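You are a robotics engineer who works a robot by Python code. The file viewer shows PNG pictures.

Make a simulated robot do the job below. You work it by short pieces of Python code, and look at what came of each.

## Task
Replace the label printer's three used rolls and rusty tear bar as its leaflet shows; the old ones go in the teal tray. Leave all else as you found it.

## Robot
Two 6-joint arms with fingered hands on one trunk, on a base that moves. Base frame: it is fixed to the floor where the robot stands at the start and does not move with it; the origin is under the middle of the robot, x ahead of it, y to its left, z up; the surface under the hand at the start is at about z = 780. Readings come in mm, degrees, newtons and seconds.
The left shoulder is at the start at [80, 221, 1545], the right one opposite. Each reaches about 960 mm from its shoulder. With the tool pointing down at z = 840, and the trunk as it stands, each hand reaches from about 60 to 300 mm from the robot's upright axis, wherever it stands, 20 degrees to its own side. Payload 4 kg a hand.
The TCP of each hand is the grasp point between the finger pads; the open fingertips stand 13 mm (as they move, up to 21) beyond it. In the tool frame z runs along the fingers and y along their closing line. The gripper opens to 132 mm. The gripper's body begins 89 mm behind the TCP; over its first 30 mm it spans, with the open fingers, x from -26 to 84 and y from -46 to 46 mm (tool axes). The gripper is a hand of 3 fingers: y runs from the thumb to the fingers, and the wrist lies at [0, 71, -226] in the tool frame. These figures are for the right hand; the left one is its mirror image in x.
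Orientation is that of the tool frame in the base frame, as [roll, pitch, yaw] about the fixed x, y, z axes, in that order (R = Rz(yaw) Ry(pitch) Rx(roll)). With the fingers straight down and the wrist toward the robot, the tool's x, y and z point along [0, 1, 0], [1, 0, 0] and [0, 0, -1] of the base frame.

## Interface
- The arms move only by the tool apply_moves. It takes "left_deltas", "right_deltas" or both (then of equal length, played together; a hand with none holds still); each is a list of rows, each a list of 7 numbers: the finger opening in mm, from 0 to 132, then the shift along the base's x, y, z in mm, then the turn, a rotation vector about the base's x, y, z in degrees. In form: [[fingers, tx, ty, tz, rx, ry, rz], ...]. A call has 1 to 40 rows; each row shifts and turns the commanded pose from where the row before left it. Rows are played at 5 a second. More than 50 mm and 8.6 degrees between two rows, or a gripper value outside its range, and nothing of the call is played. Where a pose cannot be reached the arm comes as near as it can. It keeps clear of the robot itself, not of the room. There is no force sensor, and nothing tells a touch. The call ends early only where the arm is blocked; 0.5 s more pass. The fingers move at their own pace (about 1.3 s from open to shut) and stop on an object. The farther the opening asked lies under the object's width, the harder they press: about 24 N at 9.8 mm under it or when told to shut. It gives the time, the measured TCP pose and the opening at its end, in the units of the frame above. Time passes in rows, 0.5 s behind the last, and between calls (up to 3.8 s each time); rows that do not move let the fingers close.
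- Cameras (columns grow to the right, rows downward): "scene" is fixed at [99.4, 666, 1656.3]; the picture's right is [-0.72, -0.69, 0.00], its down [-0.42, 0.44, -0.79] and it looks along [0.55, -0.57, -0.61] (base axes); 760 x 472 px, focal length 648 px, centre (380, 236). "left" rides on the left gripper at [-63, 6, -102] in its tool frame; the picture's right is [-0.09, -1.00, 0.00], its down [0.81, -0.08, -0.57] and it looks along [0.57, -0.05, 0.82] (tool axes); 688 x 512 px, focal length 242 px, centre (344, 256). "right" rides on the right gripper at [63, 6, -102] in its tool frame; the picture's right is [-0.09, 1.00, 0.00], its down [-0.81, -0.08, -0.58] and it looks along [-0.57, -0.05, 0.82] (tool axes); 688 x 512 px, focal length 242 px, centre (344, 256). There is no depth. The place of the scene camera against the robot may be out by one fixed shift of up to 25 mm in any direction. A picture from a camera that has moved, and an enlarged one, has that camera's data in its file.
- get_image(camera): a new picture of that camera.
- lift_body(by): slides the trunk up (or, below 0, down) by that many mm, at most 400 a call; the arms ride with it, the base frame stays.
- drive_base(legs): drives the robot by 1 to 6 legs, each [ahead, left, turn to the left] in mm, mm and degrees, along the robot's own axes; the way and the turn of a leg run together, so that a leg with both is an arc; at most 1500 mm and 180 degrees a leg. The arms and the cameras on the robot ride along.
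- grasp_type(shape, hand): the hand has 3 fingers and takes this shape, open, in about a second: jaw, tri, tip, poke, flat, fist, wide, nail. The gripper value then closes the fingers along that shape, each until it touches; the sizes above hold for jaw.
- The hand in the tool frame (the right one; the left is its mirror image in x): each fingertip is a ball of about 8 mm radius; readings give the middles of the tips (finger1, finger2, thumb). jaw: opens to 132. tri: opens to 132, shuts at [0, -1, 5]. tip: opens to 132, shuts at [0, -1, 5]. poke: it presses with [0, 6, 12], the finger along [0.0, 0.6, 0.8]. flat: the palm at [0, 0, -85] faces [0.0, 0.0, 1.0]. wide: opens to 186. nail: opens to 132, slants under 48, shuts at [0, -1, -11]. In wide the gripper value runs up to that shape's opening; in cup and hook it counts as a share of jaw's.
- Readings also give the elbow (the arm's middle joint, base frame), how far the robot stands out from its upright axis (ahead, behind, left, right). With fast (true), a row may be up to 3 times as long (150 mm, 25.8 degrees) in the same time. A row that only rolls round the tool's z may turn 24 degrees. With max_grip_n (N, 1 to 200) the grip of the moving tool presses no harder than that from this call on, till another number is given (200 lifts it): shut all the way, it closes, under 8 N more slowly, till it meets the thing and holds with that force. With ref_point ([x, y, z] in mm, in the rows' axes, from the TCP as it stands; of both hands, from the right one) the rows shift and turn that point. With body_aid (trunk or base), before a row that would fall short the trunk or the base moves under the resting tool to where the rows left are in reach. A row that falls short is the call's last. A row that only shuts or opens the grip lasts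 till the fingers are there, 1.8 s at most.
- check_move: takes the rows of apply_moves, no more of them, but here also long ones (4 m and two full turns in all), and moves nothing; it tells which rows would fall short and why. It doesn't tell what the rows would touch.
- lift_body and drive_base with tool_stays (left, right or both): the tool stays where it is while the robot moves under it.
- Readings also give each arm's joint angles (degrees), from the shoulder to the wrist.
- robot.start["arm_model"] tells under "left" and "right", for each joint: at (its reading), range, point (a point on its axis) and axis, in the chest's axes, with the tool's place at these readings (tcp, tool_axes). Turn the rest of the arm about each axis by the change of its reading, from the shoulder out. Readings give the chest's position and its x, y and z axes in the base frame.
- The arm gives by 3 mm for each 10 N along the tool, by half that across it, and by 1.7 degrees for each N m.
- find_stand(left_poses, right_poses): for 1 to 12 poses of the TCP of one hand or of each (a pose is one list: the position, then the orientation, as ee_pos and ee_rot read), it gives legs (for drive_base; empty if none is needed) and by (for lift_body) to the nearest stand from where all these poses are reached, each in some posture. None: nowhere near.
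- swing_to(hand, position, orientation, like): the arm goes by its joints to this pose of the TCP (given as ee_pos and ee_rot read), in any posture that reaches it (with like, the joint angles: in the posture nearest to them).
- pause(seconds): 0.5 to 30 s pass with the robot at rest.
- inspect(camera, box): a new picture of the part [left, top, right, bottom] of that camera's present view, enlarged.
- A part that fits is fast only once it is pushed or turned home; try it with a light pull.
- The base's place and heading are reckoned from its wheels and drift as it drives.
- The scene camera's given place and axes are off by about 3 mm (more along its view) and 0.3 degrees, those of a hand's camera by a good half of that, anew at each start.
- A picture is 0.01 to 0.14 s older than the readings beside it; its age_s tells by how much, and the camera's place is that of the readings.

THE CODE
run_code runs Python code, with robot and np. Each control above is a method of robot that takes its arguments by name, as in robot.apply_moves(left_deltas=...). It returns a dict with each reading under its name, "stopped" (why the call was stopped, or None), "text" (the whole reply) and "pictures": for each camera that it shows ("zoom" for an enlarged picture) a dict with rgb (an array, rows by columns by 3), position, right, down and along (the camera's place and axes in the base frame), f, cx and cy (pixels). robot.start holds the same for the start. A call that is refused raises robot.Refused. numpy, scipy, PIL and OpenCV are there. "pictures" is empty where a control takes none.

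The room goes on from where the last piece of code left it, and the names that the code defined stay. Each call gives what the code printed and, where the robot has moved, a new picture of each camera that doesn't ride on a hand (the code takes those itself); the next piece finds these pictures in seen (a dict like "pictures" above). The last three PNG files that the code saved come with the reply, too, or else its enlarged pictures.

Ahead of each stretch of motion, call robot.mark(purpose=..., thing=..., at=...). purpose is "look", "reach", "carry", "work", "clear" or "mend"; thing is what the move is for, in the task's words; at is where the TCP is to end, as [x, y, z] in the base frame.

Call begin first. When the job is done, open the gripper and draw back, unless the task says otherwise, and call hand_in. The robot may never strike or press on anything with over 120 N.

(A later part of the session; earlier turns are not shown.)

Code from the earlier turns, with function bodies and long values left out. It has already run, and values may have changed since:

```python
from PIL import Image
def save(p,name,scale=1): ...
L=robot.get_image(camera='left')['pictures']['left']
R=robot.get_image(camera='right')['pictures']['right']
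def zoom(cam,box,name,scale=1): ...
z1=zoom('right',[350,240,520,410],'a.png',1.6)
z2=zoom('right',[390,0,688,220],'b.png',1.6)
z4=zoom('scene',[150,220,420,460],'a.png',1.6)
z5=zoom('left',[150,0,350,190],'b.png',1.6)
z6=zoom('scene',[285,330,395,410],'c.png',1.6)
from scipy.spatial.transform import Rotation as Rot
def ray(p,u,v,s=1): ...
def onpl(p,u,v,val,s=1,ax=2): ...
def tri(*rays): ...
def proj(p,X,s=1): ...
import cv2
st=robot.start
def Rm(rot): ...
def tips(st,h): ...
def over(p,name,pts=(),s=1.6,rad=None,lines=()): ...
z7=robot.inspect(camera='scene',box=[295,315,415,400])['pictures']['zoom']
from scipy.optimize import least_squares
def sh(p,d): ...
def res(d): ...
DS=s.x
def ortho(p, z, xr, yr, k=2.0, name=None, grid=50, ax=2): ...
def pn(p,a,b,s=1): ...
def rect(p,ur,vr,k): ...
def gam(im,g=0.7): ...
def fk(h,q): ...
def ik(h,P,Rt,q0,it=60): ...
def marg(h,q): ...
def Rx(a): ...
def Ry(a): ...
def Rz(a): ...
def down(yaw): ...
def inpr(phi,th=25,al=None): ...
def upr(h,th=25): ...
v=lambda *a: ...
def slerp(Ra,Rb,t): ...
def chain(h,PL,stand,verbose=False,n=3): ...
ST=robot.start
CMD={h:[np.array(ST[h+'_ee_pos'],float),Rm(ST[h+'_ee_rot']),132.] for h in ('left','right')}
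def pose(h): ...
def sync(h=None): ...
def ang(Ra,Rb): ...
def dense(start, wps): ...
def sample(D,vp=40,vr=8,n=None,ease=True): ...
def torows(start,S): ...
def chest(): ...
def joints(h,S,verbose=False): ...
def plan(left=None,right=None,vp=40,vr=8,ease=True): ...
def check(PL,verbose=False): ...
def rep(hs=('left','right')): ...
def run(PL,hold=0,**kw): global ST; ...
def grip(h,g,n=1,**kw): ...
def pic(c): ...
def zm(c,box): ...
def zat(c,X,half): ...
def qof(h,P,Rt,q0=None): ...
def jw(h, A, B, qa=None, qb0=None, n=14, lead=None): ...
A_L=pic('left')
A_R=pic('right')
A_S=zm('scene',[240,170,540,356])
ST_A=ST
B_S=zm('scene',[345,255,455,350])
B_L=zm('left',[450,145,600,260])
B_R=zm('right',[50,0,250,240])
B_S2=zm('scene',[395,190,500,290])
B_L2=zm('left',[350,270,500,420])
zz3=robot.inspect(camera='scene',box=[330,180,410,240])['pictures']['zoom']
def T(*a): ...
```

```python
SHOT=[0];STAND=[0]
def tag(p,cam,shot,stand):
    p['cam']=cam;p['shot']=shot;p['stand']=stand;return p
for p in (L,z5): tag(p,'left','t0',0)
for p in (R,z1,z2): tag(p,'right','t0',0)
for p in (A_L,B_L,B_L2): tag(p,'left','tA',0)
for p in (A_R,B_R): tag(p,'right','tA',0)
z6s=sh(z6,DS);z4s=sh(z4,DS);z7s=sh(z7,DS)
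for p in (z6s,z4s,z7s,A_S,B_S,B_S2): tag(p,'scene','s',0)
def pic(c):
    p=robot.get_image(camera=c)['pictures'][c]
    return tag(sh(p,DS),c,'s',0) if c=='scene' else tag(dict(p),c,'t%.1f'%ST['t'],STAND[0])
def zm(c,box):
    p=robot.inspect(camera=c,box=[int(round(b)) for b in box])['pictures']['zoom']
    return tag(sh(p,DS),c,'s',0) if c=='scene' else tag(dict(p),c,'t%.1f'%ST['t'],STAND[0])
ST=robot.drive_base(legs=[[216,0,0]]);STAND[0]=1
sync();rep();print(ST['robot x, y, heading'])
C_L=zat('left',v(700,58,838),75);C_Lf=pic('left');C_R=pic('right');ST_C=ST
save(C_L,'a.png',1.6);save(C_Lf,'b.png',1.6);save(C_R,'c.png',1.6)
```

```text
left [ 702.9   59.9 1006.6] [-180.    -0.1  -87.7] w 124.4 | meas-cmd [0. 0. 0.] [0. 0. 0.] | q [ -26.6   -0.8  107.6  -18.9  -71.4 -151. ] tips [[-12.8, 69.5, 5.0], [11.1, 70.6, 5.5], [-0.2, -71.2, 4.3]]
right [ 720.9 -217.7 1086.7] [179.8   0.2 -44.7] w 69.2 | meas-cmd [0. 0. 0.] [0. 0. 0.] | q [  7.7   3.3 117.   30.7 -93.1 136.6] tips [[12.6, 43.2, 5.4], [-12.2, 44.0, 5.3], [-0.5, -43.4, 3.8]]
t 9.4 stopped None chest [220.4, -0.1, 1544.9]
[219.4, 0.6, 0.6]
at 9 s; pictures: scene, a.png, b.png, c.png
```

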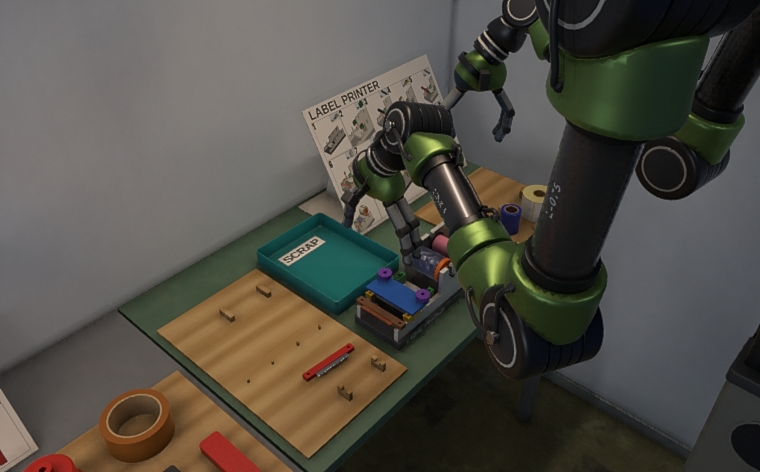

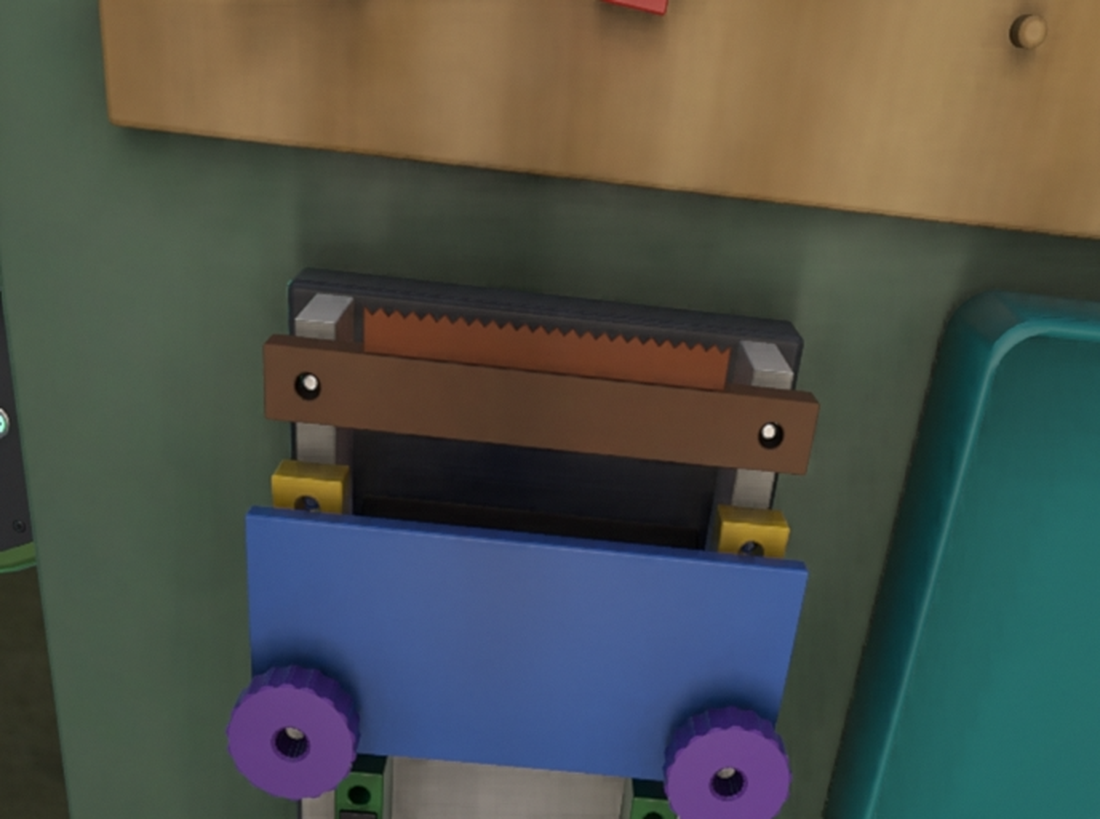

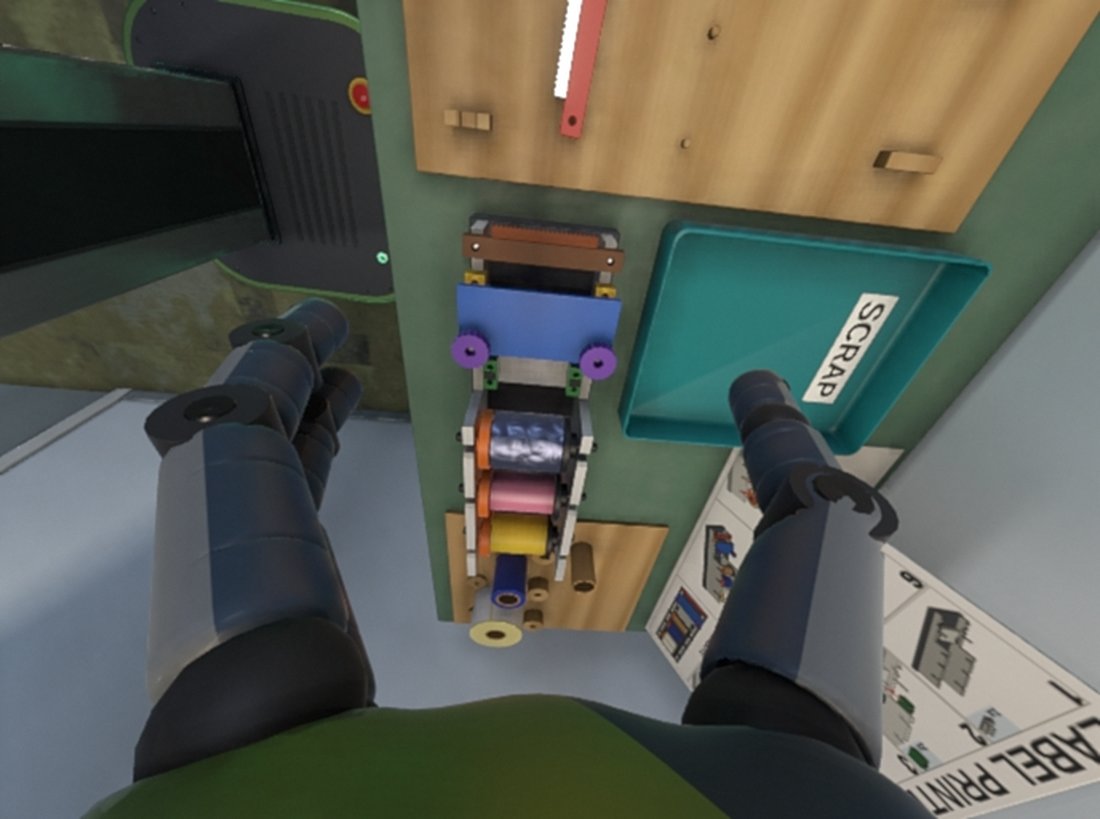

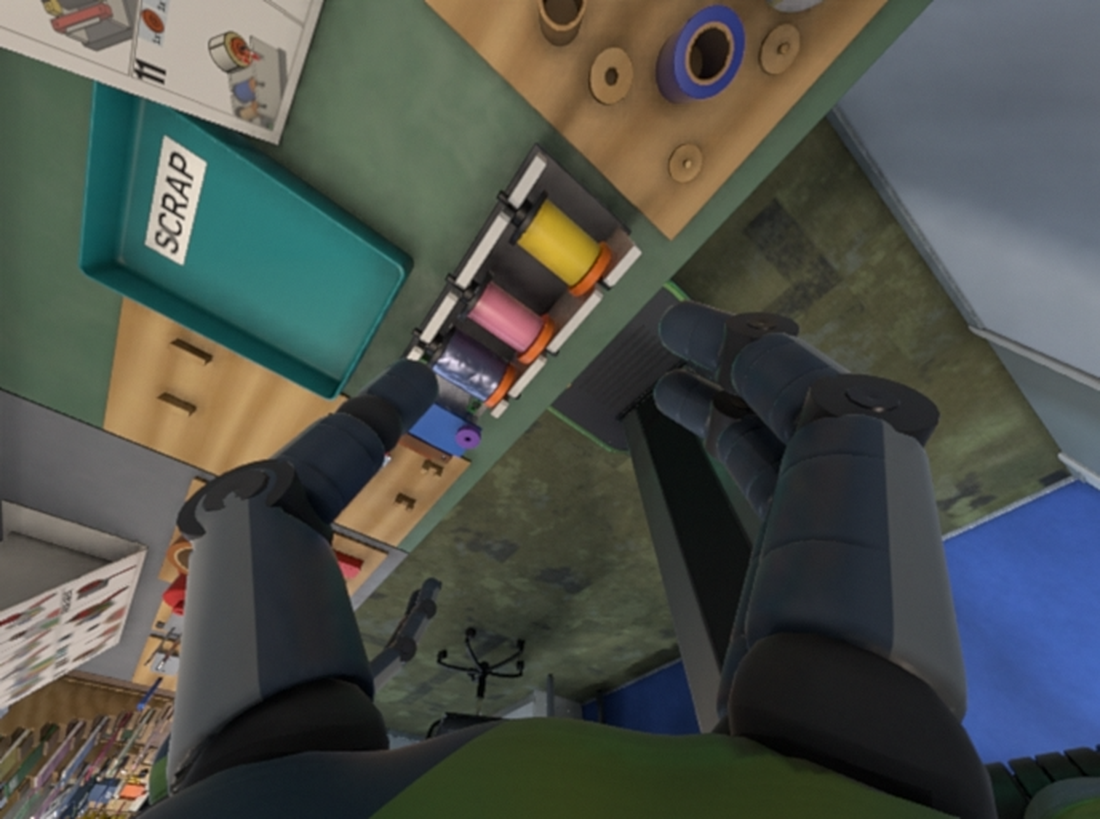

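```python
C_R2=zm('right',[240,0,520,210]);C_L2=zm('left',[260,240,420,410]);C_L3=zm('left',[250,10,450,160]);C_S=zm('scene',[470,165,570,245])
save(C_R2,'a.png',1.6);save(C_L2,'b.png',1.6)
ST=robot.lift_body(by=-85);sync();rep()
D_L=zat('left',v(700,50,838),95);ST_D=ST
D_R=zm('right',[200,0,520,240]);D_Lf=pic('left')
save(D_L,'c.png',1.6)
```

```text
left [703.1  60.2 921.7] [179.9  -0.1 -87.7] w 124.4 | meas-cmd [0. 0. 0.] [0. 0. 0.] | q [ -26.6   -0.8  107.7  -18.9  -71.4 -151. ] tips [[-12.8, 69.5, 5.0], [11.1, 70.6, 5.5], [-0.2, -71.2, 4.3]]
right [ 722.1 -218.1 1001. ] [179.8   0.2 -44.7] w 69.2 | meas-cmd [0. 0. 0.] [0. 0. 0.] | q [  7.6   3.3 117.   30.7 -93.  136.6] tips [[12.6, 43.2, 5.4], [-12.2, 44.0, 5.3], [-0.5, -43.4, 3.8]]
t 11.2 stopped None chest [221.8, 1.1, 1459.6]
at 11 s; pictures: scene, a.png, b.png, c.png
```

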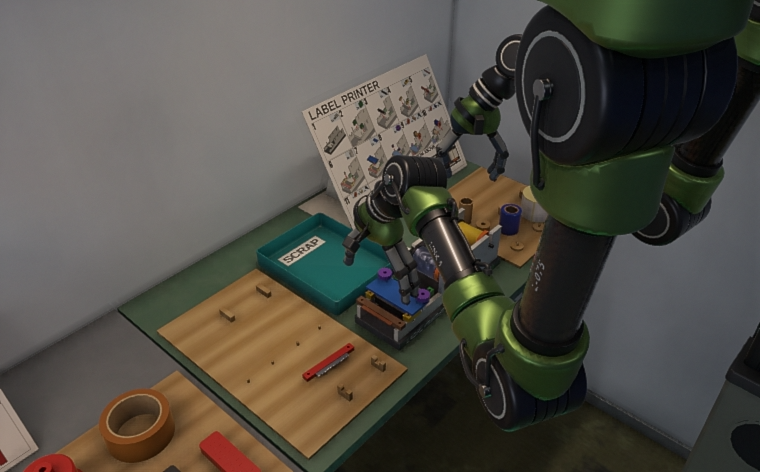

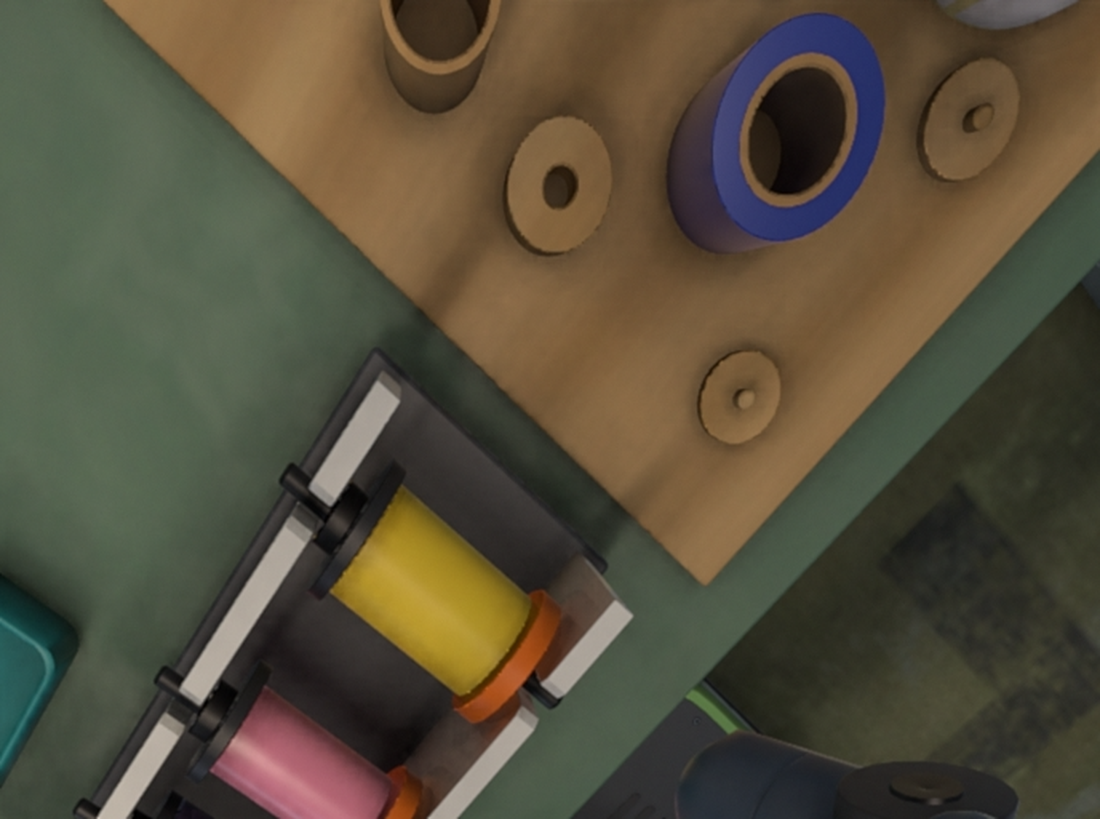

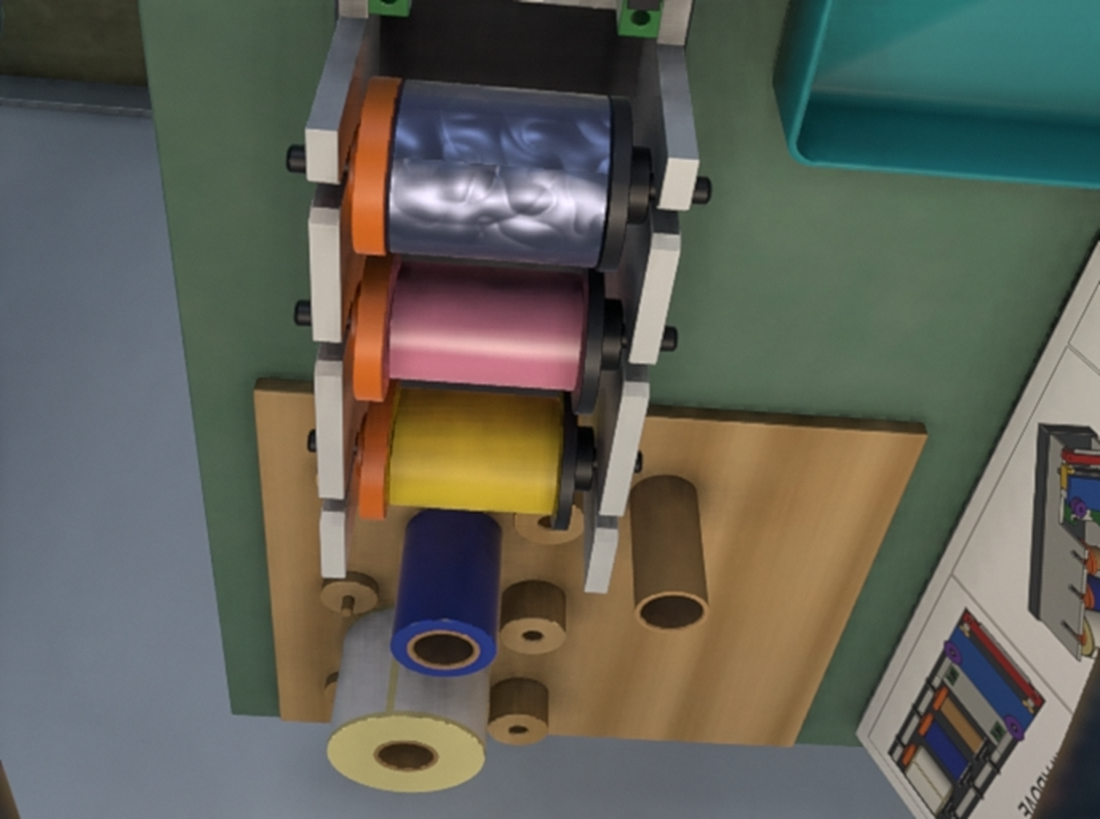

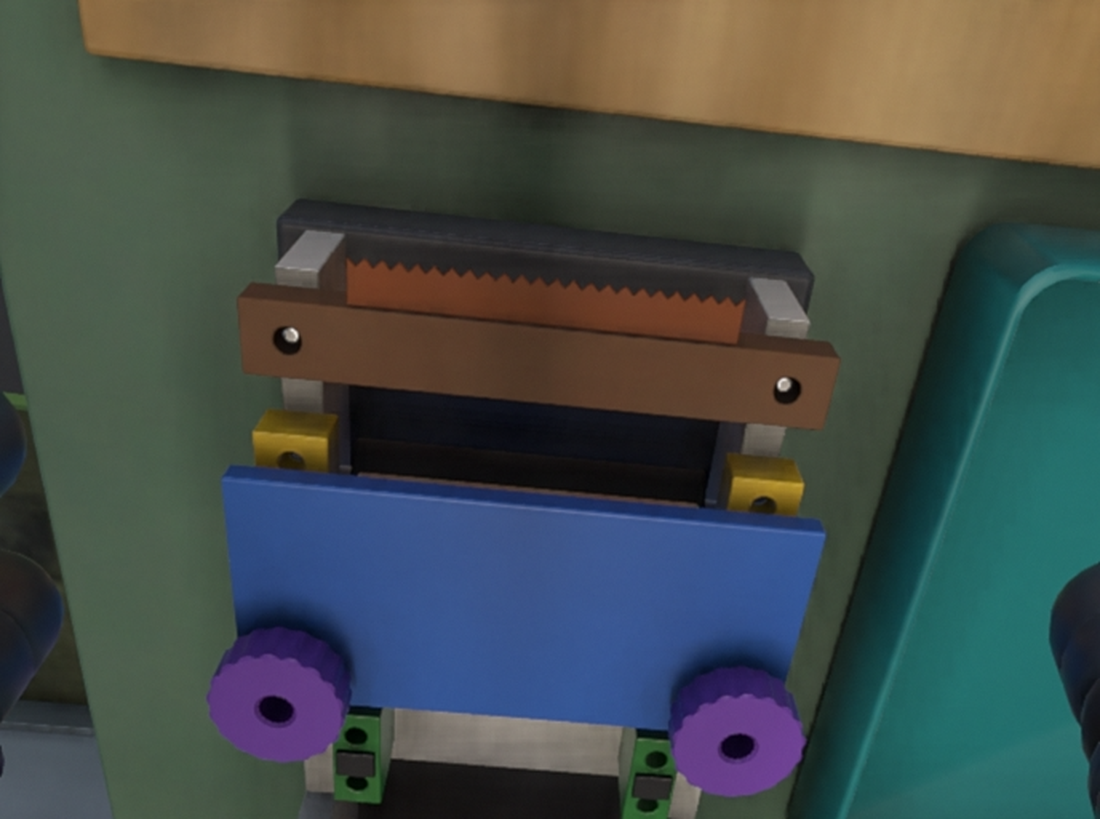

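```python
save(C_L3,'a.png',1.6);save(C_S,'b.png',1.6);save(D_R,'c.png',1.6)
```

```text
at 11 s; pictures: a.png, b.png, c.png
```

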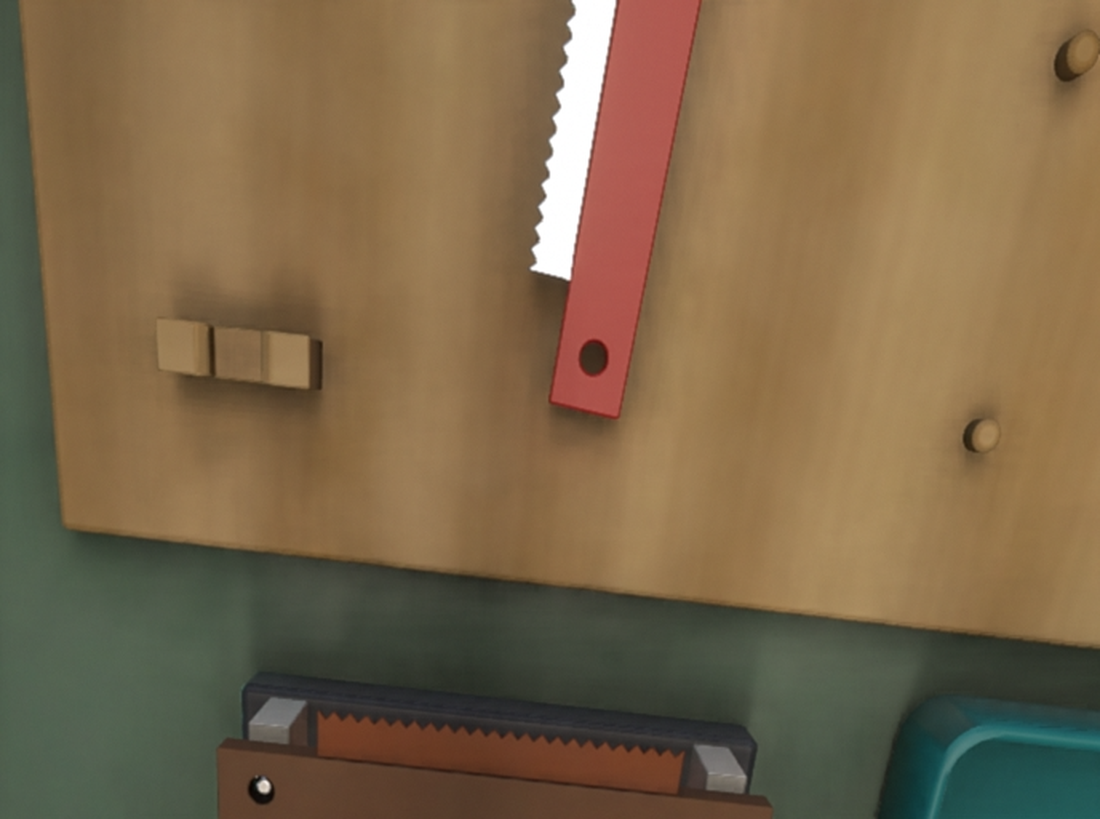

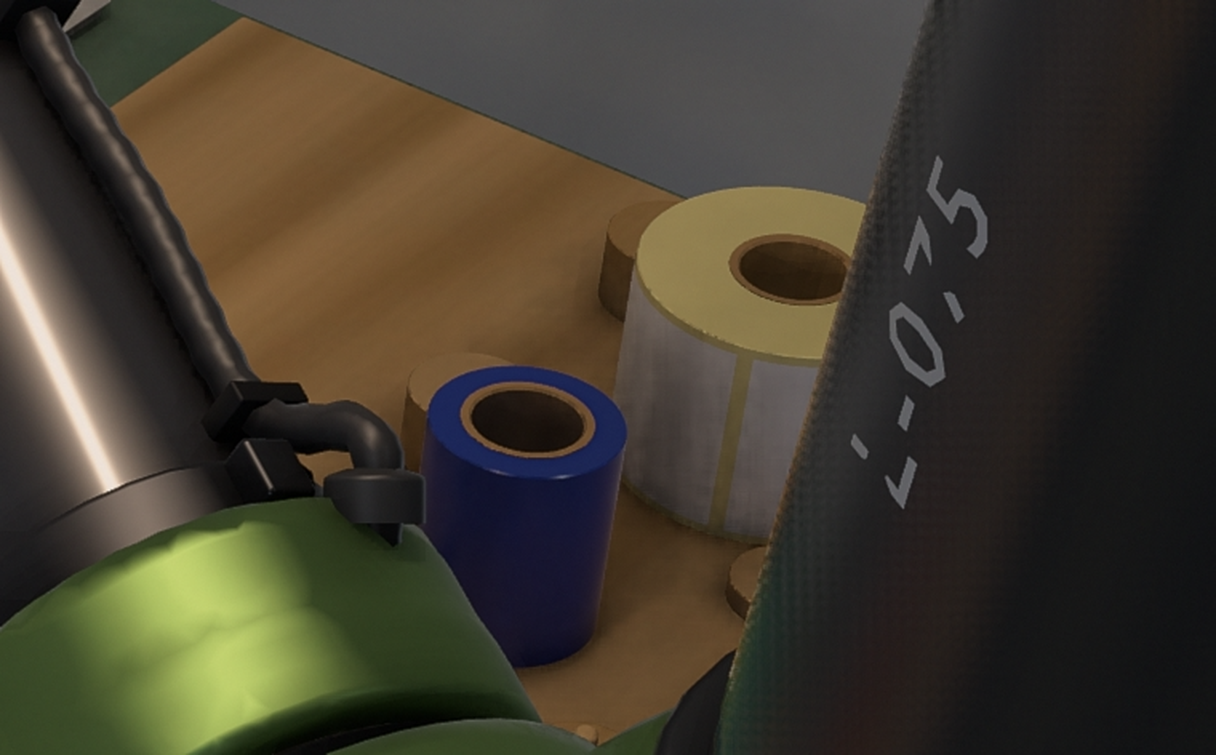

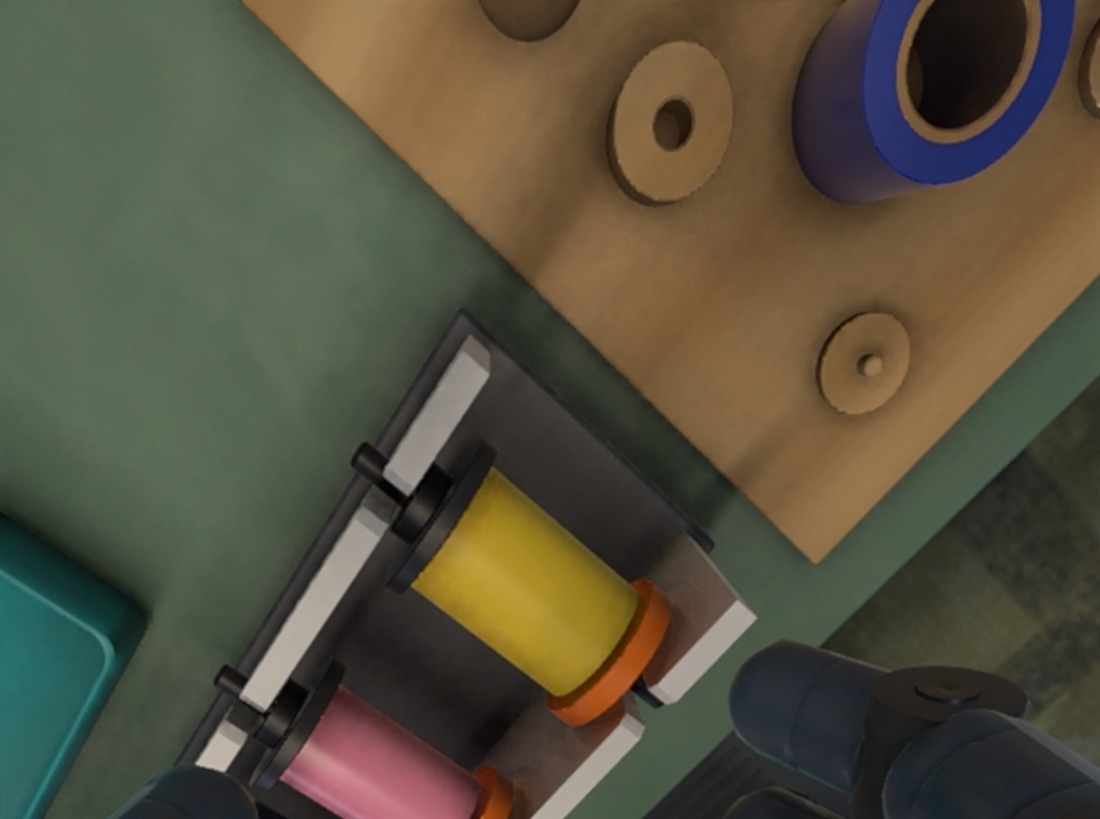

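```python
OBS={}
def ob(n,*a,s=1.6):
    OBS.setdefault(n,[]).extend([(p,u,w,s) for p,u,w in a])
ob('holeN',(B_S,606,540),(B_L,329,235),(B_R,537,762),(C_L,307.5,386),(D_L,287.5,340),(C_L3,261,790))
ob('holeF',(B_S,307,355),(B_L,881,289),(B_R,310,647),(C_L,770.5,435),(D_L,787,389))
ob('knobF',(B_S,488,138),(B_L,757,715),(B_R,276,538),(C_L,728,783),(D_L,738,745))
ob('knobN',(B_S,789,310),(B_R,538,680),(C_L,291,743),(D_L,276,709))
ob('blueN',(B_S,707,472),(B_L,240,393),(B_R,559,751),(C_L,247,517),(D_L,223,479))
ob('blueF',(B_S,338,250),(B_L,909,456),(C_L,806,573),(D_L,823,534))
ob('nh1',(B_S,198,730),(B_R,434,767),(z5,363,135),(z6s,686,158),(C_L3,593.5,357))
ob('nh2',(z5,435,696),(z6s,309,412))
ob('nc1',(z5,314,61),(z6s,697,120),(C_L3,619,418))
ob('nc2',(z5,400,78),(z6s,744,157),(C_L3,549,402))
ob('nc3',(z5,409,729),(z6s,252,418));ob('nc4',(z5,472,738),(z6s,298,457))
ob('lboard',(z7s,1074,476),(C_L3,64,525),(C_L,111,121),(D_L,86,50))
ob('stub1',(z2,114,282),(B_L2,677,95),(B_R,626,537),(C_L2,289,158))
ob('stub2',(z2,98,674),(B_L2,603,256),(B_R,682,389),(C_L2,297,313))
ob('stub3',(z1,433,92),(B_L2,521,389),(B_R,780,165))
ob('bluetop',(z1,597,503),(B_L2,533,607),(C_L2,443,649),(C_R2,799,130),(C_S,527,420))
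ob('whitetop',(z1,519,692),(B_L2,439,721),(C_L2,406,755),(C_S,792,269))
ob('coretop',(B_S2,750,83),(C_L2,671,610))
ob('peg1',(z1,384,292),(B_L2,415,438),(C_R2,745,399),(D_R,873,366))
ob('sock1',(z1,728,279),(C_R2,560,187),(D_R,673,123))
ob('sock2',(C_L2,532,636))
ob('sock3',(C_L2,518,729),(z1,641,644))
ob('wallendN',(z1,500,334),(B_L2,532,537),(C_L2,323,576),(C_R2,633,615),(D_R,757,617))
ob('boardc',(z1,227,135),(B_L2,333,323),(B_R,1020,98),(C_R2,706,585),(D_R,816,564),(C_L2,255,390))
ob('boardc2',(B_S2,349,178),(C_L2,926,434))
ob('boardc3',(C_S,243,18),(C_L2,794,746))
del OBS['sock2']
HOBS=[(z7s,353,111,1.6,tips(st,'left')[0],0),(z7s,255,178,1.6,tips(st,'left')[1],0),(z7s,925,602,1.6,tips(st,'left')[2],0),(B_S,993,196,1.6,tips(ST_A,'left')[2],0)]
CAL={'cam':{c:np.zeros(7) for c in ('left','right','scene')},'stand':{},'shot':{},'pts':{}}
PIV=v(700,-100,0)
def stT(X,s,inv=False):   # reading frame of stand -> room
    if not inv: return PIV+(np.asarray(X)-PIV)@Rz(s[2]).T+v(s[0],s[1],0)
    return PIV+(np.asarray(X)-PIV-v(s[0],s[1],0))@Rz(s[2])
def corr(p,cam,shot=None,stand=None):
    M=np.array([p['right'],p['down'],p['along']]).T
    pos=np.array(p['position'])+M@cam[:3];M=M@Rot.from_rotvec(np.radians(cam[3:6])).as_matrix()
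    if shot is not None: pos=pos+shot[:3];M=Rot.from_rotvec(np.radians(shot[3:])).as_matrix()@M
    if stand is not None: pos=stT(pos,stand);M=Rz(stand[2])@M
    q=dict(p);q.update(position=pos,right=M[:,0],down=M[:,1],along=M[:,2],f=p['f']*(1+cam[6]/100));return q
def room(p,C=None):
    C=C or CAL
    return corr(p,C['cam'][p['cam']],C['shot'].get((p['cam'],p['shot'])),C['stand'].get(p['stand']) if p['cam']!='scene' else None)
def cur(p):  # corrected picture in the present reading frame
    q=room(p);s=CAL['stand'].get(STAND[0],np.zeros(3));M=Rz(s[2]).T
    q.update(position=stT(q['position'],s,True),right=M@q['right'],down=M@q['down'],along=M@q['along']);return q
def PT(n): return stT(CAL['pts'][n],CAL['stand'].get(STAND[0],np.zeros(3)),True)
EXTRA=[]
def BA(verbose=True,fp=0.02):
    global CAL
    cams=['left','right','scene'];shots=sorted({(o[0]['cam'],o[0]['shot']) for v_ in OBS.values() for o in v_ if o[0]['cam']!='scene'})
    stands=sorted({o[0]['stand'] for v_ in OBS.values() for o in v_}-{0});names=list(OBS)
    x0=np.concatenate([CAL['cam'][c] for c in cams]+[CAL['shot'].get(s,np.zeros(6)) for s in shots]+[CAL['stand'].get(s,np.zeros(3)) for s in stands]+[CAL['pts'][n] if n in CAL['pts'] else tri(*[ray(room(p),u,w,s) for p,u,w,s in OBS[n]])[0] for n in names])
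    def un(x):
        C={'cam':{},'shot':{},'stand':{},'pts':{}};i=0
        for k,ks,m in (('cam',cams,7),('shot',shots,6),('stand',stands,3),('pts',names,3)):
            for kk in ks: C[k][kk]=x[i:i+m];i+=m
        return C
    def f(x,show=False):
        C=un(x);r=[];cache={}
        def rp(p):
            if id(p) not in cache: cache[id(p)]=room(p,C)
            return cache[id(p)]
        for n in names:
            e=[]
            for p,u,w,s in OBS[n]:
                d=proj(rp(p),C['pts'][n],s)-(u,w);r+=list(d/1.5);e.append(np.linalg.norm(d))
            if show: print(n.ljust(9),C['pts'][n],np.array(e))
        for p,u,w,s,X,k in HOBS:
            d=proj(rp(p),stT(X,C['stand'].get(k,np.zeros(3))),s)-(u,w);r+=list(d/6)
            if show: print('hand',d)
        for c in cams:
            sg=[1.7]*3+[0.2]*3+[fp] if c!='scene' else [4,4,12]+[0.3]*3+[fp]
            r+=list(C['cam'][c]/sg)
        for s in shots: r+=list(C['shot'][s]/([0.4]*3+[0.12]*3))
        for s in stands: r+=list(C['stand'][s]/[8,8,0.7])
        for fn in EXTRA: r+=list(fn(C))
        return np.array(r)
    s=least_squares(f,x0,loss='soft_l1',f_scale=2,x_scale='jac',max_nfev=30);CAL=un(s.x)
    print('cost',s.cost,len(s.fun))
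    if verbose: f(s.x,True)
    with np.printoptions(precision=2):
        for k in ('cam','stand')+(('shot',) if verbose else ()):
            for kk,val in CAL[k].items(): print(k,kk,val)
BA()
```

```text
cost 25.290199231833117 272
holeN     [653.1  58.4 839.1] [0.8 0.5 0.2 0.2 0.3 0.2]
holeF     [743.7  62.  839.4] [0.8 0.1 0.5 0.4 1. ]
knobF     [746.1  -1.8 864.8] [0.6 1.6 1.4 0.3 1.1]
knobN     [655.6  -5.3 864.7] [0.4 0.3 0.5 0.2]
blueN     [643.8  35.4 850.6] [0.5 1.3 0.8 1.3 1. ]
blueF     [754.5  40.  851.3] [1.1 0.6 1.1 0.5]
nh1       [706.9 134.6 797.6] [0.7 0.5 0.8 1.2 0.7]
nh2       [711.8 225.3 798. ] [0.2 0.1]
nc1       [713.2 126.  796.7] [0.2 0.5 0.5]
nc2       [699.5 126.7 797.2] [0.5 0.5 0.6]
nc3       [718.9 233.1 797.4] [1.1 0.9]
nc4       [705.3 233.7 798.1] [0.2 0.2]
lboard    [602.9  92.2 786.6] [0.2 0.  0.6 0.6]
stub1     [646.8 -83.9 864.6] [0.3 0.4 1.7 1.7]
stub2     [ 649.  -143.6  864.7] [0.  0.3 0.3 0.7]
stub3     [ 652.  -217.   854.7] [0.6 0.8 0.8]
bluetop   [ 707.9 -366.8  842.1] [0.2 0.9 0.8 0.7 0.7]
whitetop  [ 697.3 -462.3  842.8] [0.6 1.1 0.2 0.1]
coretop   [ 798.8 -323.2  842.7] [1.5 1.9]
peg1      [ 658.  -325.6  800.1] [1.2 0.  1.5 0.1]
sock1     [ 747.8 -322.4  806.8] [0.2 1.  0.8]
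sock3     [ 753.8 -501.8  808.4] [0.5 0.3]
wallendN  [ 661.  -254.6  881. ] [0.2 1.1 1.2 0.5 0.5]
boardc    [ 616.7 -278.   786.1] [1.9 2.3 1.  0.6 1.1 1. ]
boardc2   [ 902.2 -264.3  788. ] [0.8 1. ]
boardc3   [ 916.  -547.1  783.9] [0.9 1.6]
hand [-3.  -0.9]
hand [-2.2  4.7]
hand [-5.2 -5.7]
hand [4.7 2.3]
cam left [ 1.63  0.19 -1.53  0.02  0.1  -0.18 -0.  ]
cam right [ 1.03  0.73  2.93  0.04  0.09 -0.02  0.  ]
cam scene [-1.55 -1.09 -6.04 -0.01  0.14  0.03 -0.  ]
stand 1 [-0.49  1.48  0.13]
shot ('left', 't0') [ 0.06  0.05  0.    0.   -0.02  0.04]
shot ('left', 't11.2') [ 0.16 -0.36 -0.09 -0.1  -0.12 -0.05]
shot ('left', 't9.4') [-0.21  0.48  0.51  0.03  0.09  0.  ]
shot ('left', 'tA') [ 0.18  0.02 -0.29  0.08  0.01  0.08]
shot ('right', 't0') [-0.02 -0.05  0.05  0.04  0.05  0.02]
shot ('right', 't11.2') [ 0.03  0.05 -0.13  0.02 -0.02  0.02]
shot ('right', 't9.4') [ 0.01 -0.14  0.06 -0.08 -0.    0.01]
shot ('right', 'tA') [-0.13  0.08 -0.06  0.03  0.09 -0.03]
at 11 s; pictures: none, as the robot has not moved
```

```python
def sph(p,X,r,n=40):
    d=np.array(X)-p['position'];D=np.linalg.norm(d);d/=D
    a=np.cross(d,[0.3,0.2,1]);a/=np.linalg.norm(a);b=np.cross(d,a)
    c=p['position']+d*(D-r*r/D);rr=r*np.sqrt(1-(r/D)**2)
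    return [c+rr*(a*np.cos(t)+b*np.sin(t)) for t in np.linspace(0,2*np.pi,n)]
def circ(X,axis,r,n=48):
    d=np.array(axis,float);d/=np.linalg.norm(d);a=np.cross(d,[0.31,0.2,0.7]);a/=np.linalg.norm(a);b=np.cross(d,a)
    return [np.array(X)+r*(a*np.cos(t)+b*np.sin(t)) for t in np.linspace(0,2*np.pi,n)]
def camonly(p): return corr(p,CAL['cam'][p['cam']])
def ov(p,pts=(),lines=(),s=1.6,g=0.75):
    im=cv2.resize(gam(np.asarray(p['rgb']),g),None,fx=s,fy=s,interpolation=cv2.INTER_CUBIC)
    for X in pts:
        q=proj(p,X,s)
        if np.all(np.abs(q)<1e4): cv2.drawMarker(im,(int(round(q[0])),int(round(q[1]))),(0,255,0),cv2.MARKER_CROSS,10,1)
    for ln in lines:
        q=proj(p,np.array(ln),s)
        if np.all(np.abs(q)<1e4): cv2.polylines(im,[np.round(q*8).astype(np.int32)],False,(0,255,0),1,cv2.LINE_AA,3)
    return im
def sv(im,name): Image.fromarray(im).save(name)
ims=[]
for h in ('left','right'):
    tp=tips(ST,h);row=[]
    for X in ((tp[0]+tp[1])/2,tp[2]):
        p=camonly(zat(h,X,50));row.append(ov(p,tp,[sph(p,x,8.) for x in tp],1.0,0.5))
    ims.append(np.hstack(row))
sv(np.vstack(ims),'a.png')
print(PT('holeN'),PT('holeF'),PT('nh1'),PT('nh2'))
```

```text
[654.   57.  839.1] [744.6  60.4 839.4] [707.9 133.1 797.6] [713.1 223.8 798. ]
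at 11 s; pictures: a.png
```

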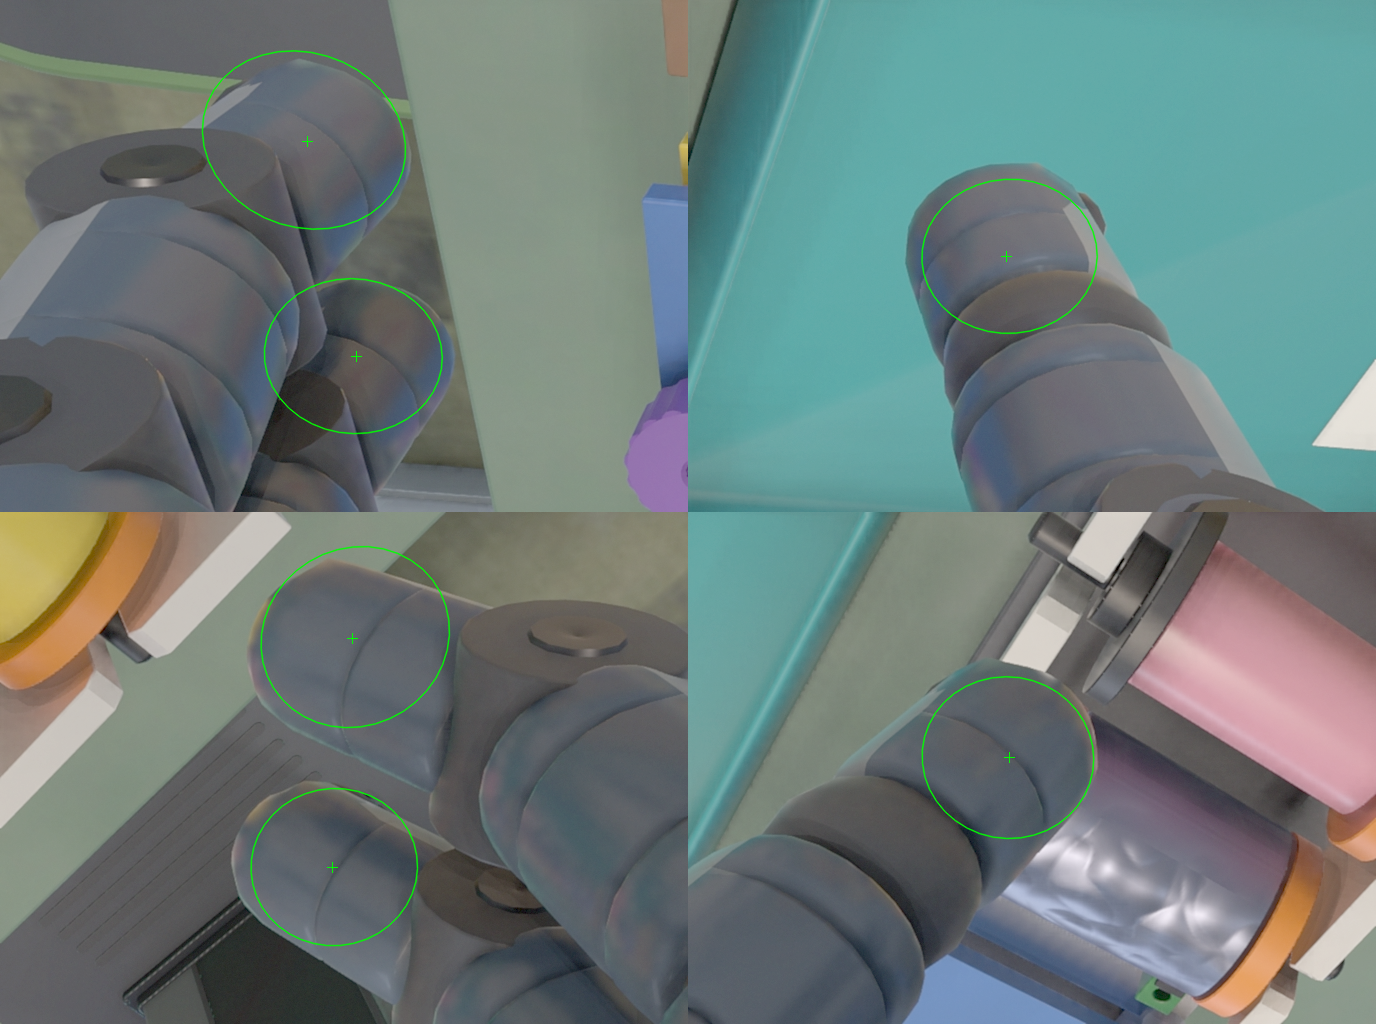

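```python
hN,hF=PT('holeN'),PT('holeF');BC=(hN+hF)/2;BY=np.degrees(np.arctan2(*(hF-hN)[[1,0]]));print(BC,BY)
RB=down(BY-180)
PL=plan(left=[(v(BC[0],BC[1],880),RB,124,15),(v(BC[0],BC[1],838.5),RB,122)],vp=25)
run(PL)
E_L=zat('left',BC,150);E_S=zat('scene',BC,45)
print(tips(ST,'left'))
sv(ov(camonly(E_L),[hN,hF]),'a.png');sv(ov(cur(E_S),[hN,hF]+list(tips(ST,'left'))),'b.png')
```

```text
[699.3  58.7 839.2] 2.160342612072287
left [699.3  57.8 836.6] [179.9  -0.1 -87.7] w 123.3 | meas-cmd [ 0.  -0.9 -1.9] [-0.1  0.1  0.1] | q [ -27.1   -1.9   94.8  -21.4  -58.5 -145.3] tips [[-12.8, 69.5, 5.0], [11.7, 68.8, 5.2], [0.4, -70.6, 3.9]]
t 12.6 stopped None chest [221.9, 1.1, 1459.6]
[[629.3  67.8 831.7]
 [631.   43.3 831.5]
 [769.9  60.2 832.6]]
at 13 s; pictures: scene, a.png, b.png
```

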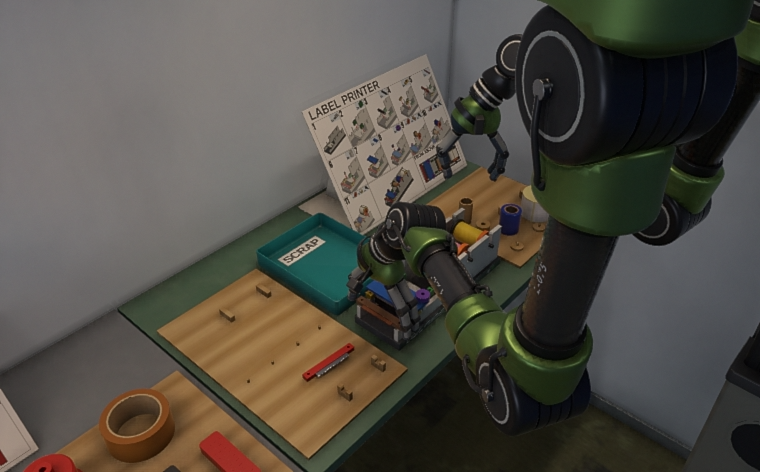

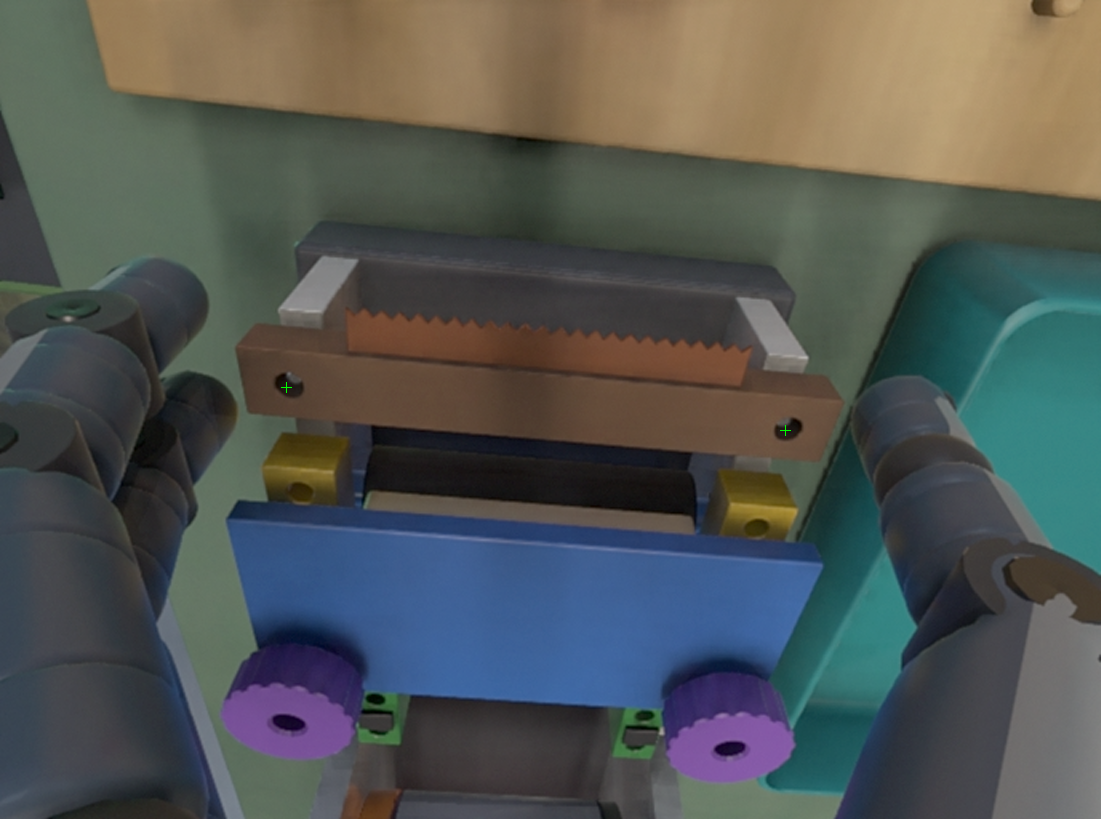

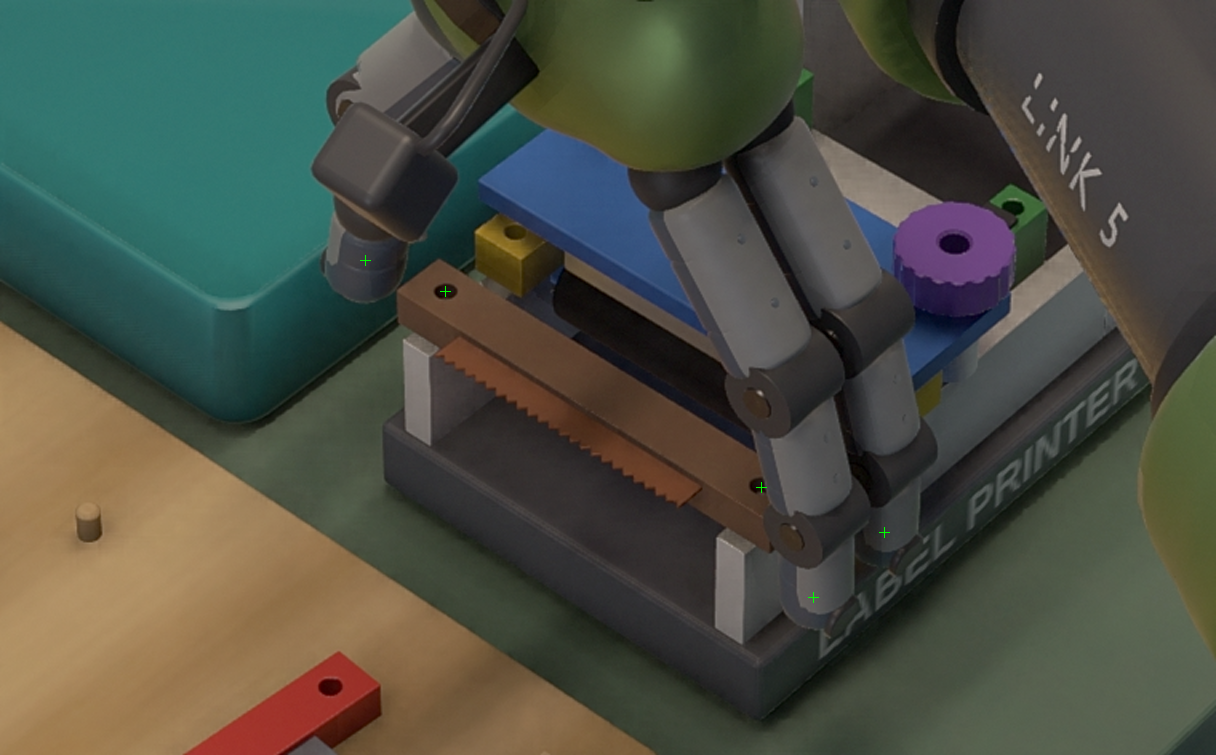

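```python
P=CMD['left'][0]+v(0,1.2,0.8)
run({'left':[[P,RB,118],[P,RB,92]]})
F_L=zat('left',BC,150);F_S=zat('scene',BC,45)
sv(ov(camonly(F_L),[hN,hF]),'a.png');sv(ov(cur(F_S),[hN,hF]+list(tips(ST,'left'))),'b.png')
```

```text
left [700.2  59.9 837.3] [179.9   0.  -87.8] w 99.8 | meas-cmd [ 0.9  0.  -2. ] [-0.   0.1  0. ] | q [ -26.8   -1.9   95.1  -21.2  -58.6 -145.8] tips [[-11.9, 53.9, 6.3], [11.7, 58.4, 5.7], [-0.3, -58.0, 3.7]]
t 14.2 stopped None chest [223.1, 0.5, 1459.1]
at 14 s; pictures: scene, a.png, b.png
```

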